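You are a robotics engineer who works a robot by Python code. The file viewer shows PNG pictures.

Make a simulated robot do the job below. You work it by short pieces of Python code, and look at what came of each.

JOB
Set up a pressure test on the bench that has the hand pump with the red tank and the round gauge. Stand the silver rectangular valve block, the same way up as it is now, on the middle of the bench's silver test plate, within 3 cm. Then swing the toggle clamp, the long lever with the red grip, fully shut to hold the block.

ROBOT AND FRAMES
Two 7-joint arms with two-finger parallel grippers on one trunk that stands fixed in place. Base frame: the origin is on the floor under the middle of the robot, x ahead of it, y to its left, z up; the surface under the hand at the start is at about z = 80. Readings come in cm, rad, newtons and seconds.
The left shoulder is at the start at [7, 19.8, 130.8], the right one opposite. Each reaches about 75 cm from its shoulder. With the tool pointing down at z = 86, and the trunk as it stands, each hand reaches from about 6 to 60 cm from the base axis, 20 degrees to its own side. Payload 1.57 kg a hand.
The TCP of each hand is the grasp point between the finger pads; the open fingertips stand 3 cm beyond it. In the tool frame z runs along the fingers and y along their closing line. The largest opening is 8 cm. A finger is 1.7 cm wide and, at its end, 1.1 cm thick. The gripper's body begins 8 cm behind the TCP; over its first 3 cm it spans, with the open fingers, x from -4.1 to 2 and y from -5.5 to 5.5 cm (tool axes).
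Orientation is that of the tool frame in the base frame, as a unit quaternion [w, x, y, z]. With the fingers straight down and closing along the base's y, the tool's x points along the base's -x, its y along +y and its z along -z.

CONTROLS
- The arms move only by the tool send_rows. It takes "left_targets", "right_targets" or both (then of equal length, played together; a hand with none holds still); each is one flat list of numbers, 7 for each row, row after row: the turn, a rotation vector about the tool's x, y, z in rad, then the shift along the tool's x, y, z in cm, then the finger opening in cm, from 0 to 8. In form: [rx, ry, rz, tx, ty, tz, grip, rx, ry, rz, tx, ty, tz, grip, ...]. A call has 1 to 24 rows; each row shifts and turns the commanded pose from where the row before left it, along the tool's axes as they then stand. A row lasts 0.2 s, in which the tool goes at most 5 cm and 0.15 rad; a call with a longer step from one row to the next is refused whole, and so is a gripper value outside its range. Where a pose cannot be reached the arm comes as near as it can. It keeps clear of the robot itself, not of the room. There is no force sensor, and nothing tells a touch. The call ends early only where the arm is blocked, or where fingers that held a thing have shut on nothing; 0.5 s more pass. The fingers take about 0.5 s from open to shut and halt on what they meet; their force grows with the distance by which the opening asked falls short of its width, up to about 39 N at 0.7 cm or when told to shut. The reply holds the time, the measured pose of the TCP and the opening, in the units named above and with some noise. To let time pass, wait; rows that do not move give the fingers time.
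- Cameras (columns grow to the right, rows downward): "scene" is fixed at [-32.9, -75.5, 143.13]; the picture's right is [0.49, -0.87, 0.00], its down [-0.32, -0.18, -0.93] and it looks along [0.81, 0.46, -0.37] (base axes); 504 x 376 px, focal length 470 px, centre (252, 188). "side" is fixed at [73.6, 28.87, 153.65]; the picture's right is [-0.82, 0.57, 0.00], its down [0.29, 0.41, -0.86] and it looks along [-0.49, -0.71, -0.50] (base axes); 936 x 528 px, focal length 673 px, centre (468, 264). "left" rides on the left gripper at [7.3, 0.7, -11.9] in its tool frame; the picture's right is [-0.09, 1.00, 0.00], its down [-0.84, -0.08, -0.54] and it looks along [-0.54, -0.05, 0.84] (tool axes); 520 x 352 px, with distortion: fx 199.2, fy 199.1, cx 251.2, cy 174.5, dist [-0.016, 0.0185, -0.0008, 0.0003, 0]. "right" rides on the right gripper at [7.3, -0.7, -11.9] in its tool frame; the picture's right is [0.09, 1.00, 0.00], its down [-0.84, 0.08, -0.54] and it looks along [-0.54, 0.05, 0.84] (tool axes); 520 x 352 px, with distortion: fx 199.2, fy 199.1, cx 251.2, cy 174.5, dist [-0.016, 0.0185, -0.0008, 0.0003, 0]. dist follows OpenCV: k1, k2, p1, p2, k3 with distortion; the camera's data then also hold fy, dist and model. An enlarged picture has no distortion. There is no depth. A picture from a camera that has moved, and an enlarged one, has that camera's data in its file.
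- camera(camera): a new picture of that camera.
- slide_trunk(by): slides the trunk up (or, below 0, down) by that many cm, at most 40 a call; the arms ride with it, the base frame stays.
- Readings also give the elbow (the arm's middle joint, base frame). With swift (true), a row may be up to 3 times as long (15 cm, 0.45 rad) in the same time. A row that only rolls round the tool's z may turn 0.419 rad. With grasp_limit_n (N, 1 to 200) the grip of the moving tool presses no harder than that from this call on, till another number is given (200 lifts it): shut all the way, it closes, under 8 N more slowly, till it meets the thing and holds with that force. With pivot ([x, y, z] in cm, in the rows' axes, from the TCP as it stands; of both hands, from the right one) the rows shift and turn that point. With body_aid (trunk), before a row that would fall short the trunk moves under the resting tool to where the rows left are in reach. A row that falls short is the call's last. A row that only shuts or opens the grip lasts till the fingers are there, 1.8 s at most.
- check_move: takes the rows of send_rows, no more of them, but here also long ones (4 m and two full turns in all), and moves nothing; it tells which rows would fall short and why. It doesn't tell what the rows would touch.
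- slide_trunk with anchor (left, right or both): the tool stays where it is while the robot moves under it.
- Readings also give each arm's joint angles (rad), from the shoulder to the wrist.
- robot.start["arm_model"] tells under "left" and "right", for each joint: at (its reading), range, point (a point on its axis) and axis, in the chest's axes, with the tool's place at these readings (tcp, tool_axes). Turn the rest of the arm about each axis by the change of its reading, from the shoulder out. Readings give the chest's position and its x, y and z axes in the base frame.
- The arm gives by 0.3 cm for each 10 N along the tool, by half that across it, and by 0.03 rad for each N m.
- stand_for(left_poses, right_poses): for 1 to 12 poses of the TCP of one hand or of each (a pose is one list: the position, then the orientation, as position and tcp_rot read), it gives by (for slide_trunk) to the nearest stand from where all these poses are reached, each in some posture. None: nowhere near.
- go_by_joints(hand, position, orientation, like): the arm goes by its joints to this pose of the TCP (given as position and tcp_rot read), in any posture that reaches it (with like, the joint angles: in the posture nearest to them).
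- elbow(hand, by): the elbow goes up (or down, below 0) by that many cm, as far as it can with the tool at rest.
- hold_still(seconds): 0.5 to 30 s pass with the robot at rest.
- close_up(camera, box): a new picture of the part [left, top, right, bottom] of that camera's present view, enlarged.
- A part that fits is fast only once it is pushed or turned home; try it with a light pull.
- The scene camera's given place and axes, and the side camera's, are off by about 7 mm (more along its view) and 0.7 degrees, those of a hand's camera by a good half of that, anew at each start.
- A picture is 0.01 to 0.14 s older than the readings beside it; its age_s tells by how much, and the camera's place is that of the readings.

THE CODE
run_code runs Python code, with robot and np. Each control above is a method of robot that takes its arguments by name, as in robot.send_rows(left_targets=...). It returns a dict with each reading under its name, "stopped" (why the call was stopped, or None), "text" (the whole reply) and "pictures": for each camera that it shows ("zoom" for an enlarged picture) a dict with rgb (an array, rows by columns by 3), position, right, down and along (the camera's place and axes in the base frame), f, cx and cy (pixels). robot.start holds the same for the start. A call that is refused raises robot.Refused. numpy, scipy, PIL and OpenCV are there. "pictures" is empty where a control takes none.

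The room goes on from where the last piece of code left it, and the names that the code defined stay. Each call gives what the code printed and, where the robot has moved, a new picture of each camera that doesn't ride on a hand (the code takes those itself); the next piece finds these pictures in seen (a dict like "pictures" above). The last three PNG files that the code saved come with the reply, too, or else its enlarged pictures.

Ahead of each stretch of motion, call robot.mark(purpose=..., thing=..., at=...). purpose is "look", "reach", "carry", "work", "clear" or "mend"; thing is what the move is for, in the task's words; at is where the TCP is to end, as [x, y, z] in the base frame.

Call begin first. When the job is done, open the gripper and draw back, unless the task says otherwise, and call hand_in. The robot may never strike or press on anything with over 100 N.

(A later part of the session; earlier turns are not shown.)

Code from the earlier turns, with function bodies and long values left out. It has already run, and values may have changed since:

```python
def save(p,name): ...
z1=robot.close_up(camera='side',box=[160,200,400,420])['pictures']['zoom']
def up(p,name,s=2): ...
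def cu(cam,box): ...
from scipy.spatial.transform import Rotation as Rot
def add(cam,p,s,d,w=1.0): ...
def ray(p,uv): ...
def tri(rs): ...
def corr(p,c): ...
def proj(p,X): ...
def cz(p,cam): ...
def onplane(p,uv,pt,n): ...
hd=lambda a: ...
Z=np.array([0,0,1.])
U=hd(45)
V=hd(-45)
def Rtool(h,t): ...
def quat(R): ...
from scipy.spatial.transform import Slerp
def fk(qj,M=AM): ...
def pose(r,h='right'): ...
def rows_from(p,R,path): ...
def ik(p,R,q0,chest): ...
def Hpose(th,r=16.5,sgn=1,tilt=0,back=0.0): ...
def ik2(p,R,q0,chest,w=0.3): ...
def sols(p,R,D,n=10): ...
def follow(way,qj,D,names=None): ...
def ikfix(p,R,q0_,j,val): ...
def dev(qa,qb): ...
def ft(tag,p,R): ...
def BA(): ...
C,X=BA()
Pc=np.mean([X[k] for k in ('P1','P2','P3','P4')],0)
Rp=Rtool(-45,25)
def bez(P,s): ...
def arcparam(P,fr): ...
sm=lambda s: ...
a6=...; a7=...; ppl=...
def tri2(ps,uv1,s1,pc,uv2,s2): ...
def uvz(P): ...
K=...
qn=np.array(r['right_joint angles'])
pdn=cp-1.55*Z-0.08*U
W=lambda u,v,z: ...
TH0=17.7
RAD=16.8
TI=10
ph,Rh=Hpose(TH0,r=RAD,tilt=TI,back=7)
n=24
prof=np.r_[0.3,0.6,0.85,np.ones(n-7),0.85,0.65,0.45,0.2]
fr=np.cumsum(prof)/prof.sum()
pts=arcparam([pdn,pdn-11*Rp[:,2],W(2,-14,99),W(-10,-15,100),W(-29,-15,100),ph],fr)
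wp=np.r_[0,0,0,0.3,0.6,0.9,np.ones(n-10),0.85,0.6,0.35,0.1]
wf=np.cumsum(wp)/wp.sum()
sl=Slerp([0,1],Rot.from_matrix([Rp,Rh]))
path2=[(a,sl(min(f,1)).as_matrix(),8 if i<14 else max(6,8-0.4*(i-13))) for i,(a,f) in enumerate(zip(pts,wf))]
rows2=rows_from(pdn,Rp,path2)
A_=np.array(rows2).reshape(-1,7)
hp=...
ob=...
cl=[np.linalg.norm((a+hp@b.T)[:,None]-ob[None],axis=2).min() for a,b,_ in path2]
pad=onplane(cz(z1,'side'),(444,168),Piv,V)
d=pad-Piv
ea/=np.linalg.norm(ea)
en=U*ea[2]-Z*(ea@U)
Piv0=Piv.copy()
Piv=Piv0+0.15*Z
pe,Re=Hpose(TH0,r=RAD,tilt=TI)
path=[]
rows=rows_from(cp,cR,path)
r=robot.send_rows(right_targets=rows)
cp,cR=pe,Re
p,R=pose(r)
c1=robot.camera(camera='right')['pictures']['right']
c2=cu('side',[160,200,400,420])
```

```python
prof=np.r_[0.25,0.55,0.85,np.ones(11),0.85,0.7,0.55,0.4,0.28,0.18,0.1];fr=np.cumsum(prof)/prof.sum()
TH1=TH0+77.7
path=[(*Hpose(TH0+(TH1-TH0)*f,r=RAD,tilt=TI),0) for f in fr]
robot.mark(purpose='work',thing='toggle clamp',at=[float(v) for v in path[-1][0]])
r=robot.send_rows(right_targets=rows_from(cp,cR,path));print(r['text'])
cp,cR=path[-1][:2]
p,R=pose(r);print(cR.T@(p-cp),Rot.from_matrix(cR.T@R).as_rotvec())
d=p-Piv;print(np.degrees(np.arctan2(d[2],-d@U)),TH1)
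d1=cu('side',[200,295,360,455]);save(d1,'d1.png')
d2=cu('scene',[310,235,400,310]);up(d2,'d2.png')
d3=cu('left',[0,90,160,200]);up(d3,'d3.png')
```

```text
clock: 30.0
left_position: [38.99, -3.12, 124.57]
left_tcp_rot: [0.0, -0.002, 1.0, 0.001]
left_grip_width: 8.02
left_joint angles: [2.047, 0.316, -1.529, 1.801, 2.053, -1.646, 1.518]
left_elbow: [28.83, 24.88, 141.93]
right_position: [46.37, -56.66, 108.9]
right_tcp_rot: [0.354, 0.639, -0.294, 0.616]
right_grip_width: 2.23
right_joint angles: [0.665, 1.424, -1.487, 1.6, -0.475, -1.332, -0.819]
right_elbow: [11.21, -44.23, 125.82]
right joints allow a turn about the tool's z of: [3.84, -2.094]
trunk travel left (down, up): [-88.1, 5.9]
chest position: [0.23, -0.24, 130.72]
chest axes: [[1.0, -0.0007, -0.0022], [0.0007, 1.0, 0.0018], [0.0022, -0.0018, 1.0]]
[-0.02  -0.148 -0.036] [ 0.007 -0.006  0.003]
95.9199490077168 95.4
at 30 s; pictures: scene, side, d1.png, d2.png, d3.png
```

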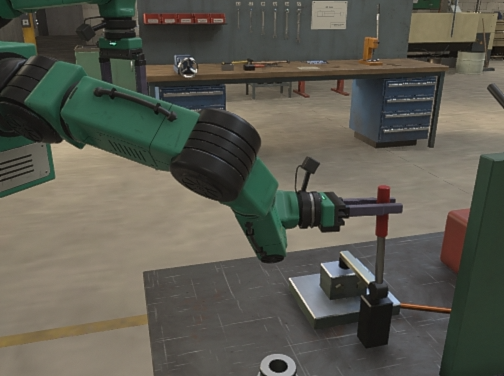

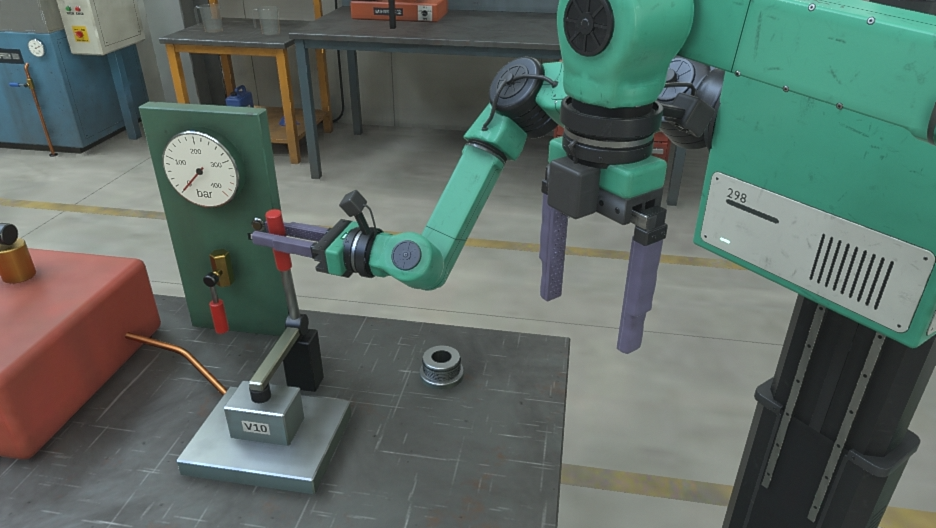

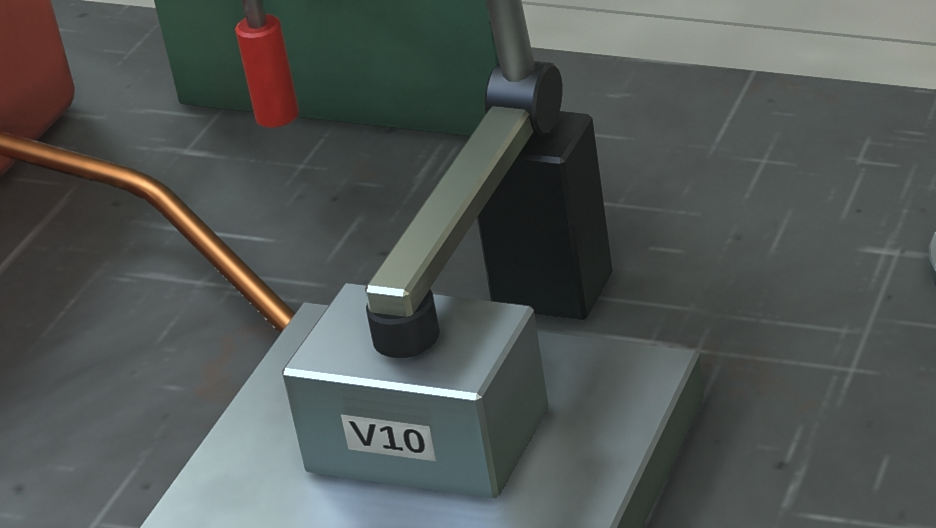

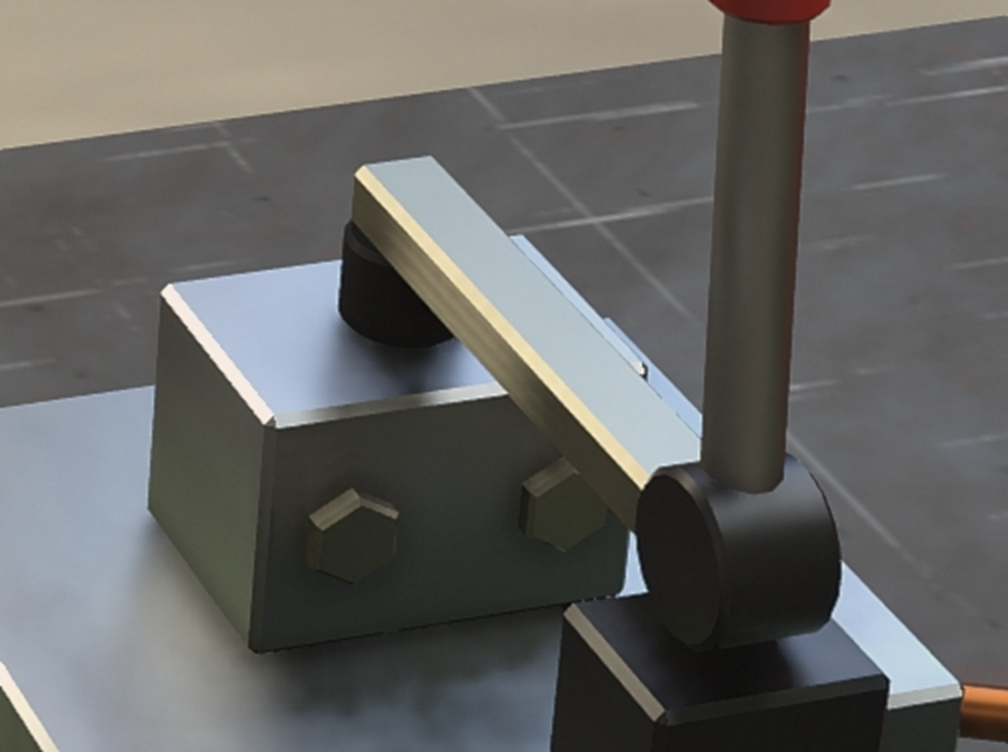

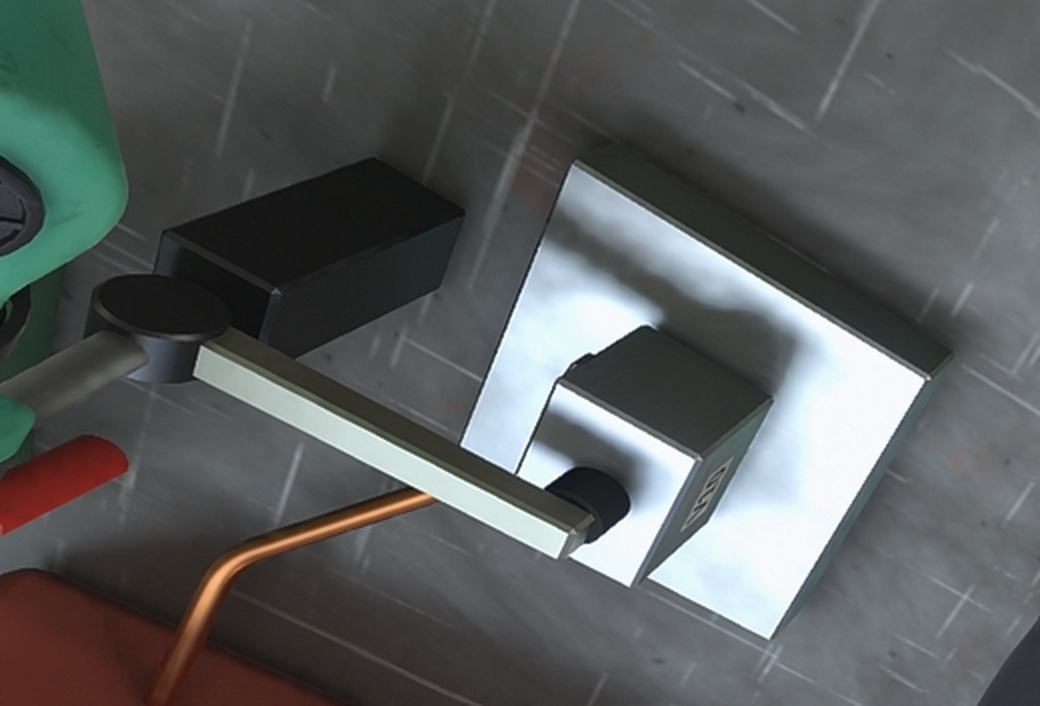

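```python
import cv2
E=tri2(d1,(404,288),1,d2,(366,165),2);print('arm end top',uvz(E),'root',uvz(tri2(d1,(524,110),1,d2,(653,470),2)))
path=[(*Hpose(TH1+a,r=RAD,tilt=TI),0) for a in (0.6,1.2,1.6)]
robot.mark(purpose='work',thing='toggle clamp',at=[float(v) for v in path[-1][0]])
r=robot.send_rows(right_targets=rows_from(cp,cR,path));print(r['text'])
cp,cR=path[-1][:2]
p,R=pose(r);print(cR.T@(p-cp),Rot.from_matrix(cR.T@R).as_rotvec())
d=p-Piv;print(np.degrees(np.arctan2(d[2],-d@U)),TH1+1.6)
e1=cu('side',[200,295,360,455]);save(e1,'e1.png')
e2=cu('scene',[310,235,400,310]);up(e2,'e2.png')
def shift(a,b,box):
    x0,y0,x1,y1=box;g=lambda p:cv2.cvtColor(p['rgb'].astype(np.uint8),cv2.COLOR_RGB2GRAY)
    A=cv2.resize(g(a)[y0:y1,x0:x1],None,fx=4,fy=4);B=cv2.resize(g(b)[y0-15:y1+15,x0-15:x1+15],None,fx=4,fy=4)
    return np.array(cv2.minMaxLoc(cv2.matchTemplate(B,A,cv2.TM_CCOEFF_NORMED))[3])/4-15
print('arm',shift(d1,e1,(365,280,440,360)),'block',shift(d1,e1,(330,380,490,470)))
```

```text
arm end top [ 0.706 -0.75   9.524] root [-12.08   -0.784   9.69 ]
clock: 30.8
left_position: [38.68, -3.36, 124.48]
left_tcp_rot: [0.001, -0.002, 1.0, 0.001]
left_grip_width: 8.02
left_joint angles: [2.046, 0.316, -1.529, 1.798, 2.053, -1.646, 1.515]
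left_elbow: [28.79, 25.05, 142.13]
right_position: [46.37, -56.66, 108.91]
right_tcp_rot: [0.357, 0.64, -0.291, 0.615]
right_grip_width: 2.23
right_joint angles: [0.667, 1.414, -1.485, 1.595, -0.473, -1.335, -0.84]
right_elbow: [11.11, -44.13, 125.51]
right joints allow a turn about the tool's z of: [3.84, -2.094]
trunk travel left (down, up): [-88.1, 5.9]
chest position: [0.06, -0.59, 130.73]
chest axes: [[1.0, -0.0006, 0.0], [0.0006, 1.0, 0.0034], [0.0, -0.0034, 1.0]]
[-0.012  0.314  0.045] [ 0.007 -0.009  0.021]
95.91642951737103 97.0
arm [0. 0.] block [0. 0.]
at 31 s; pictures: scene, side, e1.png, e2.png
```

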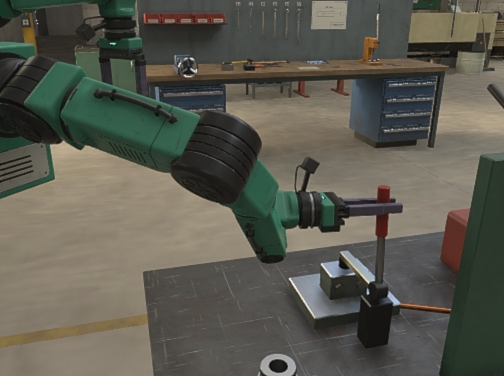

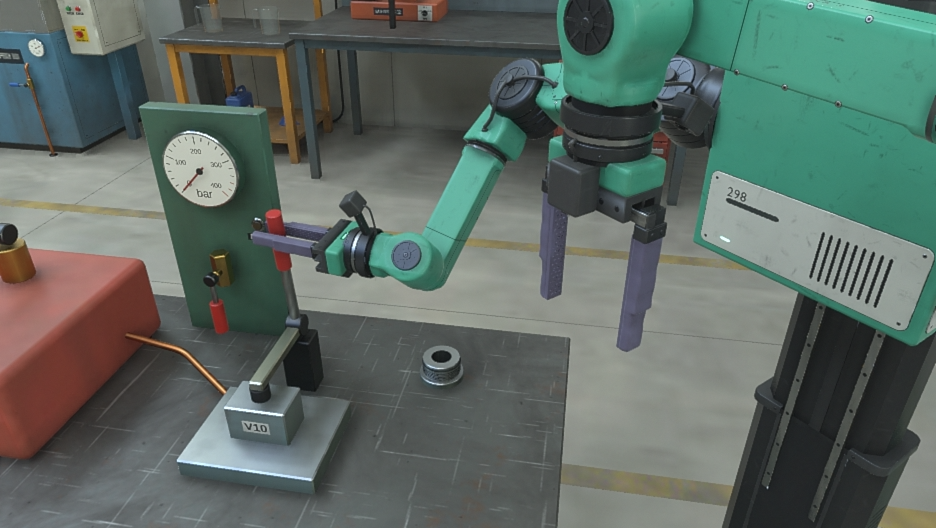

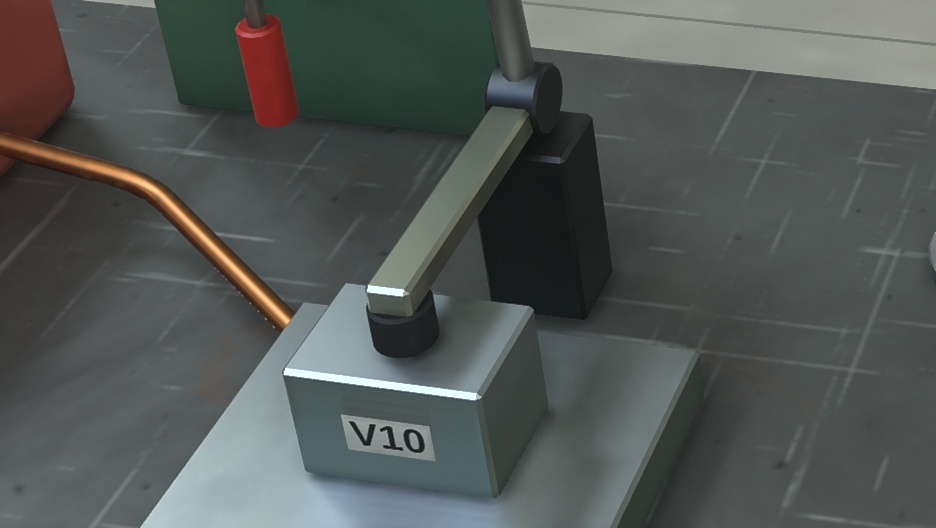

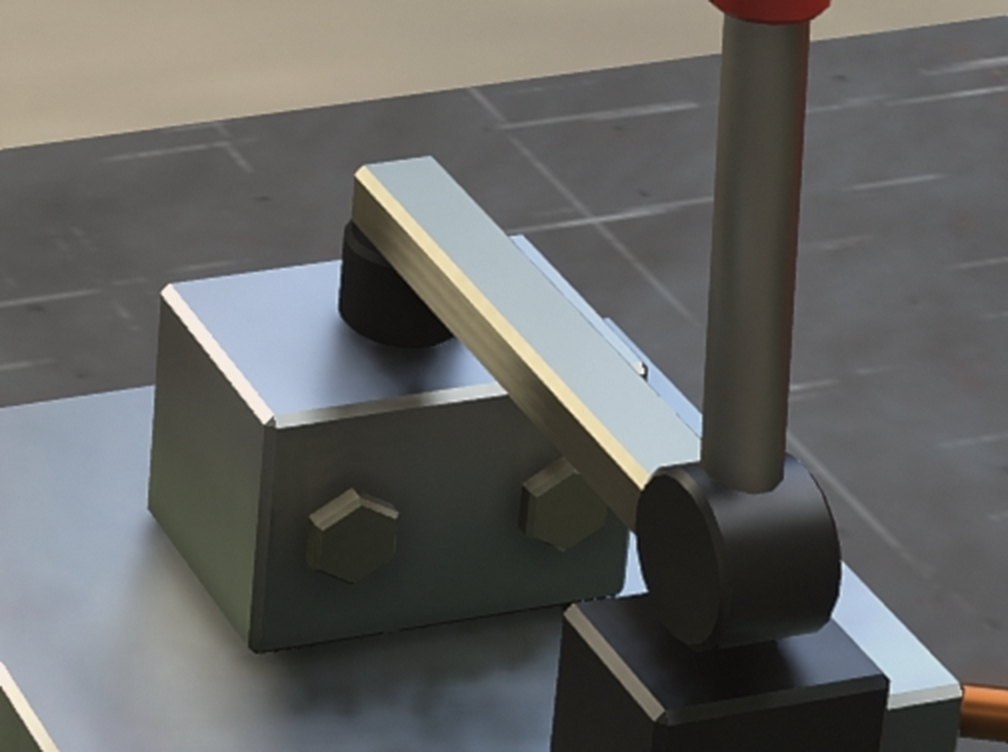

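```python
pr,Rr=Hpose(95.9,r=RAD,tilt=TI)
path=[(pr,Rr,6),(pr,Rr,8)]+[(pr-b*Rr[:,2]+u*Z,Rr,8) for b,u in ((0.8,0),(2.6,0),(5.2,0.2),(8,0.8),(10.4,1.6),(12,2.3),(12.6,2.6))]
rows=rows_from(cp,cR,path);rows[7:13]=[0]*6
robot.mark(purpose='clear',thing='toggle clamp',at=[float(v) for v in path[-1][0]])
r=robot.send_rows(right_targets=rows);print(r['text'])
k1=cu('side',[200,295,360,455]);save(k1,'k1.png')
k2=cu('scene',[310,235,400,310]);up(k2,'k2.png')
print('arm',shift(d1,k1,(365,280,440,360)),'block',shift(d1,k1,(330,380,490,470)))
K=[tri2(k1,a,1,k2,b,2) for a,b in [((476,392),(172,283)),((287,368),(523,236)),((347,284),(640,361)),((528,306),(274,414))]]
print(np.array([uvz(k) for k in K]),uvz(np.mean(K,0)))
```

```text
clock: 33.4
left_position: [39.02, -3.13, 124.46]
left_tcp_rot: [0.0, -0.002, 1.0, 0.001]
left_grip_width: 8.02
left_joint angles: [2.046, 0.311, -1.529, 1.796, 2.053, -1.648, 1.517]
left_elbow: [28.85, 25.05, 142.15]
right_position: [39.3, -46.4, 111.37]
right_tcp_rot: [0.358, 0.639, -0.292, 0.615]
right_grip_width: 8.0
right_joint angles: [0.562, 1.538, -1.518, 2.115, -0.513, -1.751, -0.906]
right_elbow: [9.25, -44.82, 127.87]
right joints allow a turn about the tool's z of: [3.84, -2.094]
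trunk travel left (down, up): [-88.1, 5.9]
chest position: [0.23, -0.24, 130.78]
chest axes: [[1.0, 0.0, -0.0021], [0.0, 1.0, 0.0013], [0.0021, -0.0013, 1.0]]
arm [0. 0.] block [0. 0.]
[[ 2.607 -4.273  6.036]
 [ 2.561  4.248  5.969]
 [-2.967  4.227  5.974]
 [-2.931 -4.299  6.018]] [-0.183 -0.024  5.999]
at 33 s; pictures: scene, side, k1.png, k2.png
```

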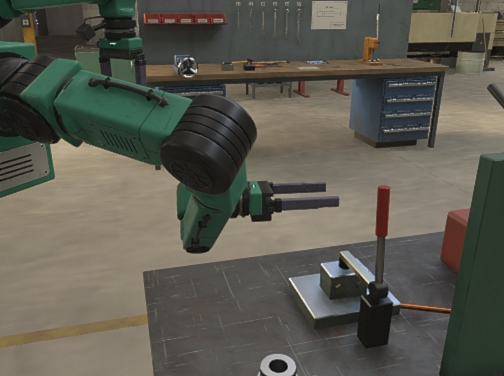

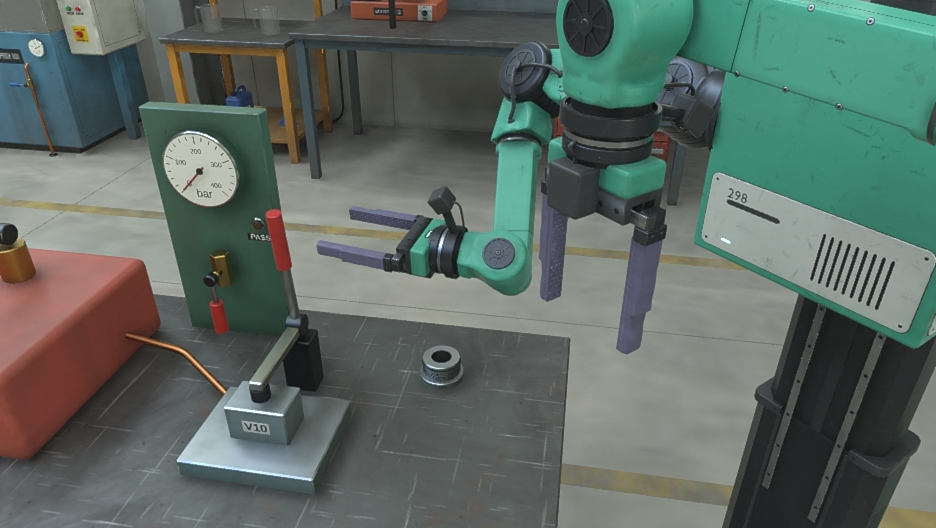

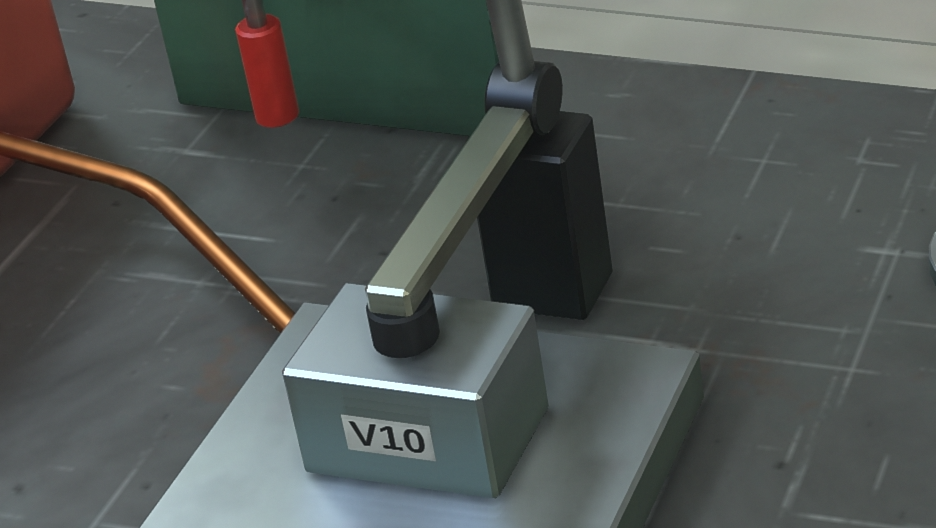

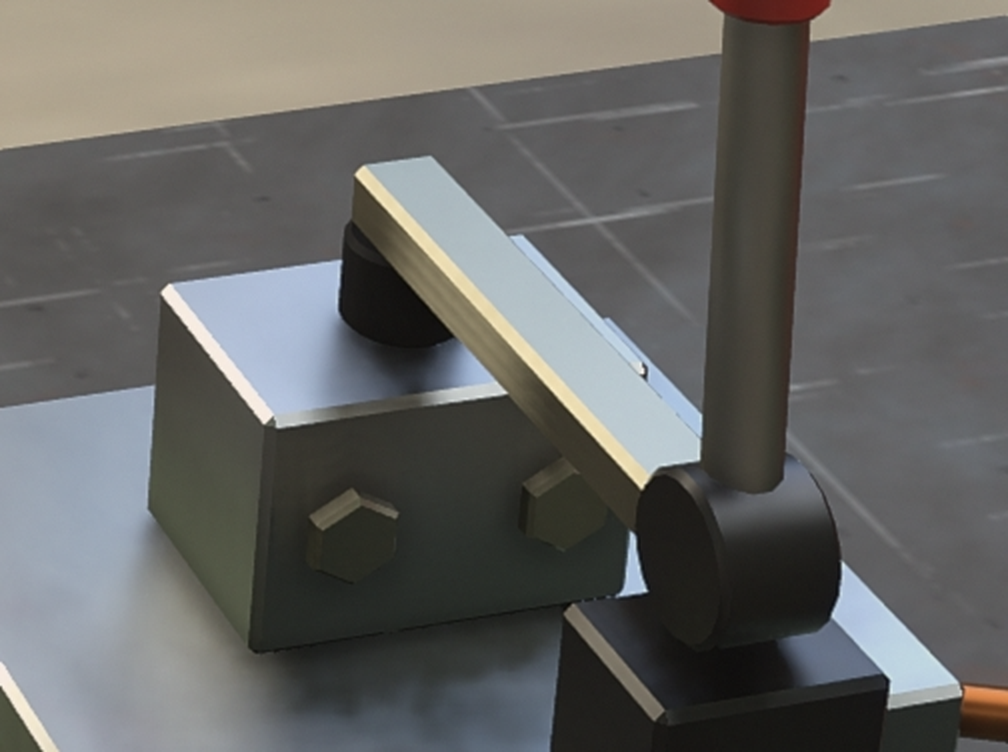

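Request:
hand_in()

```text
Handed in.
```

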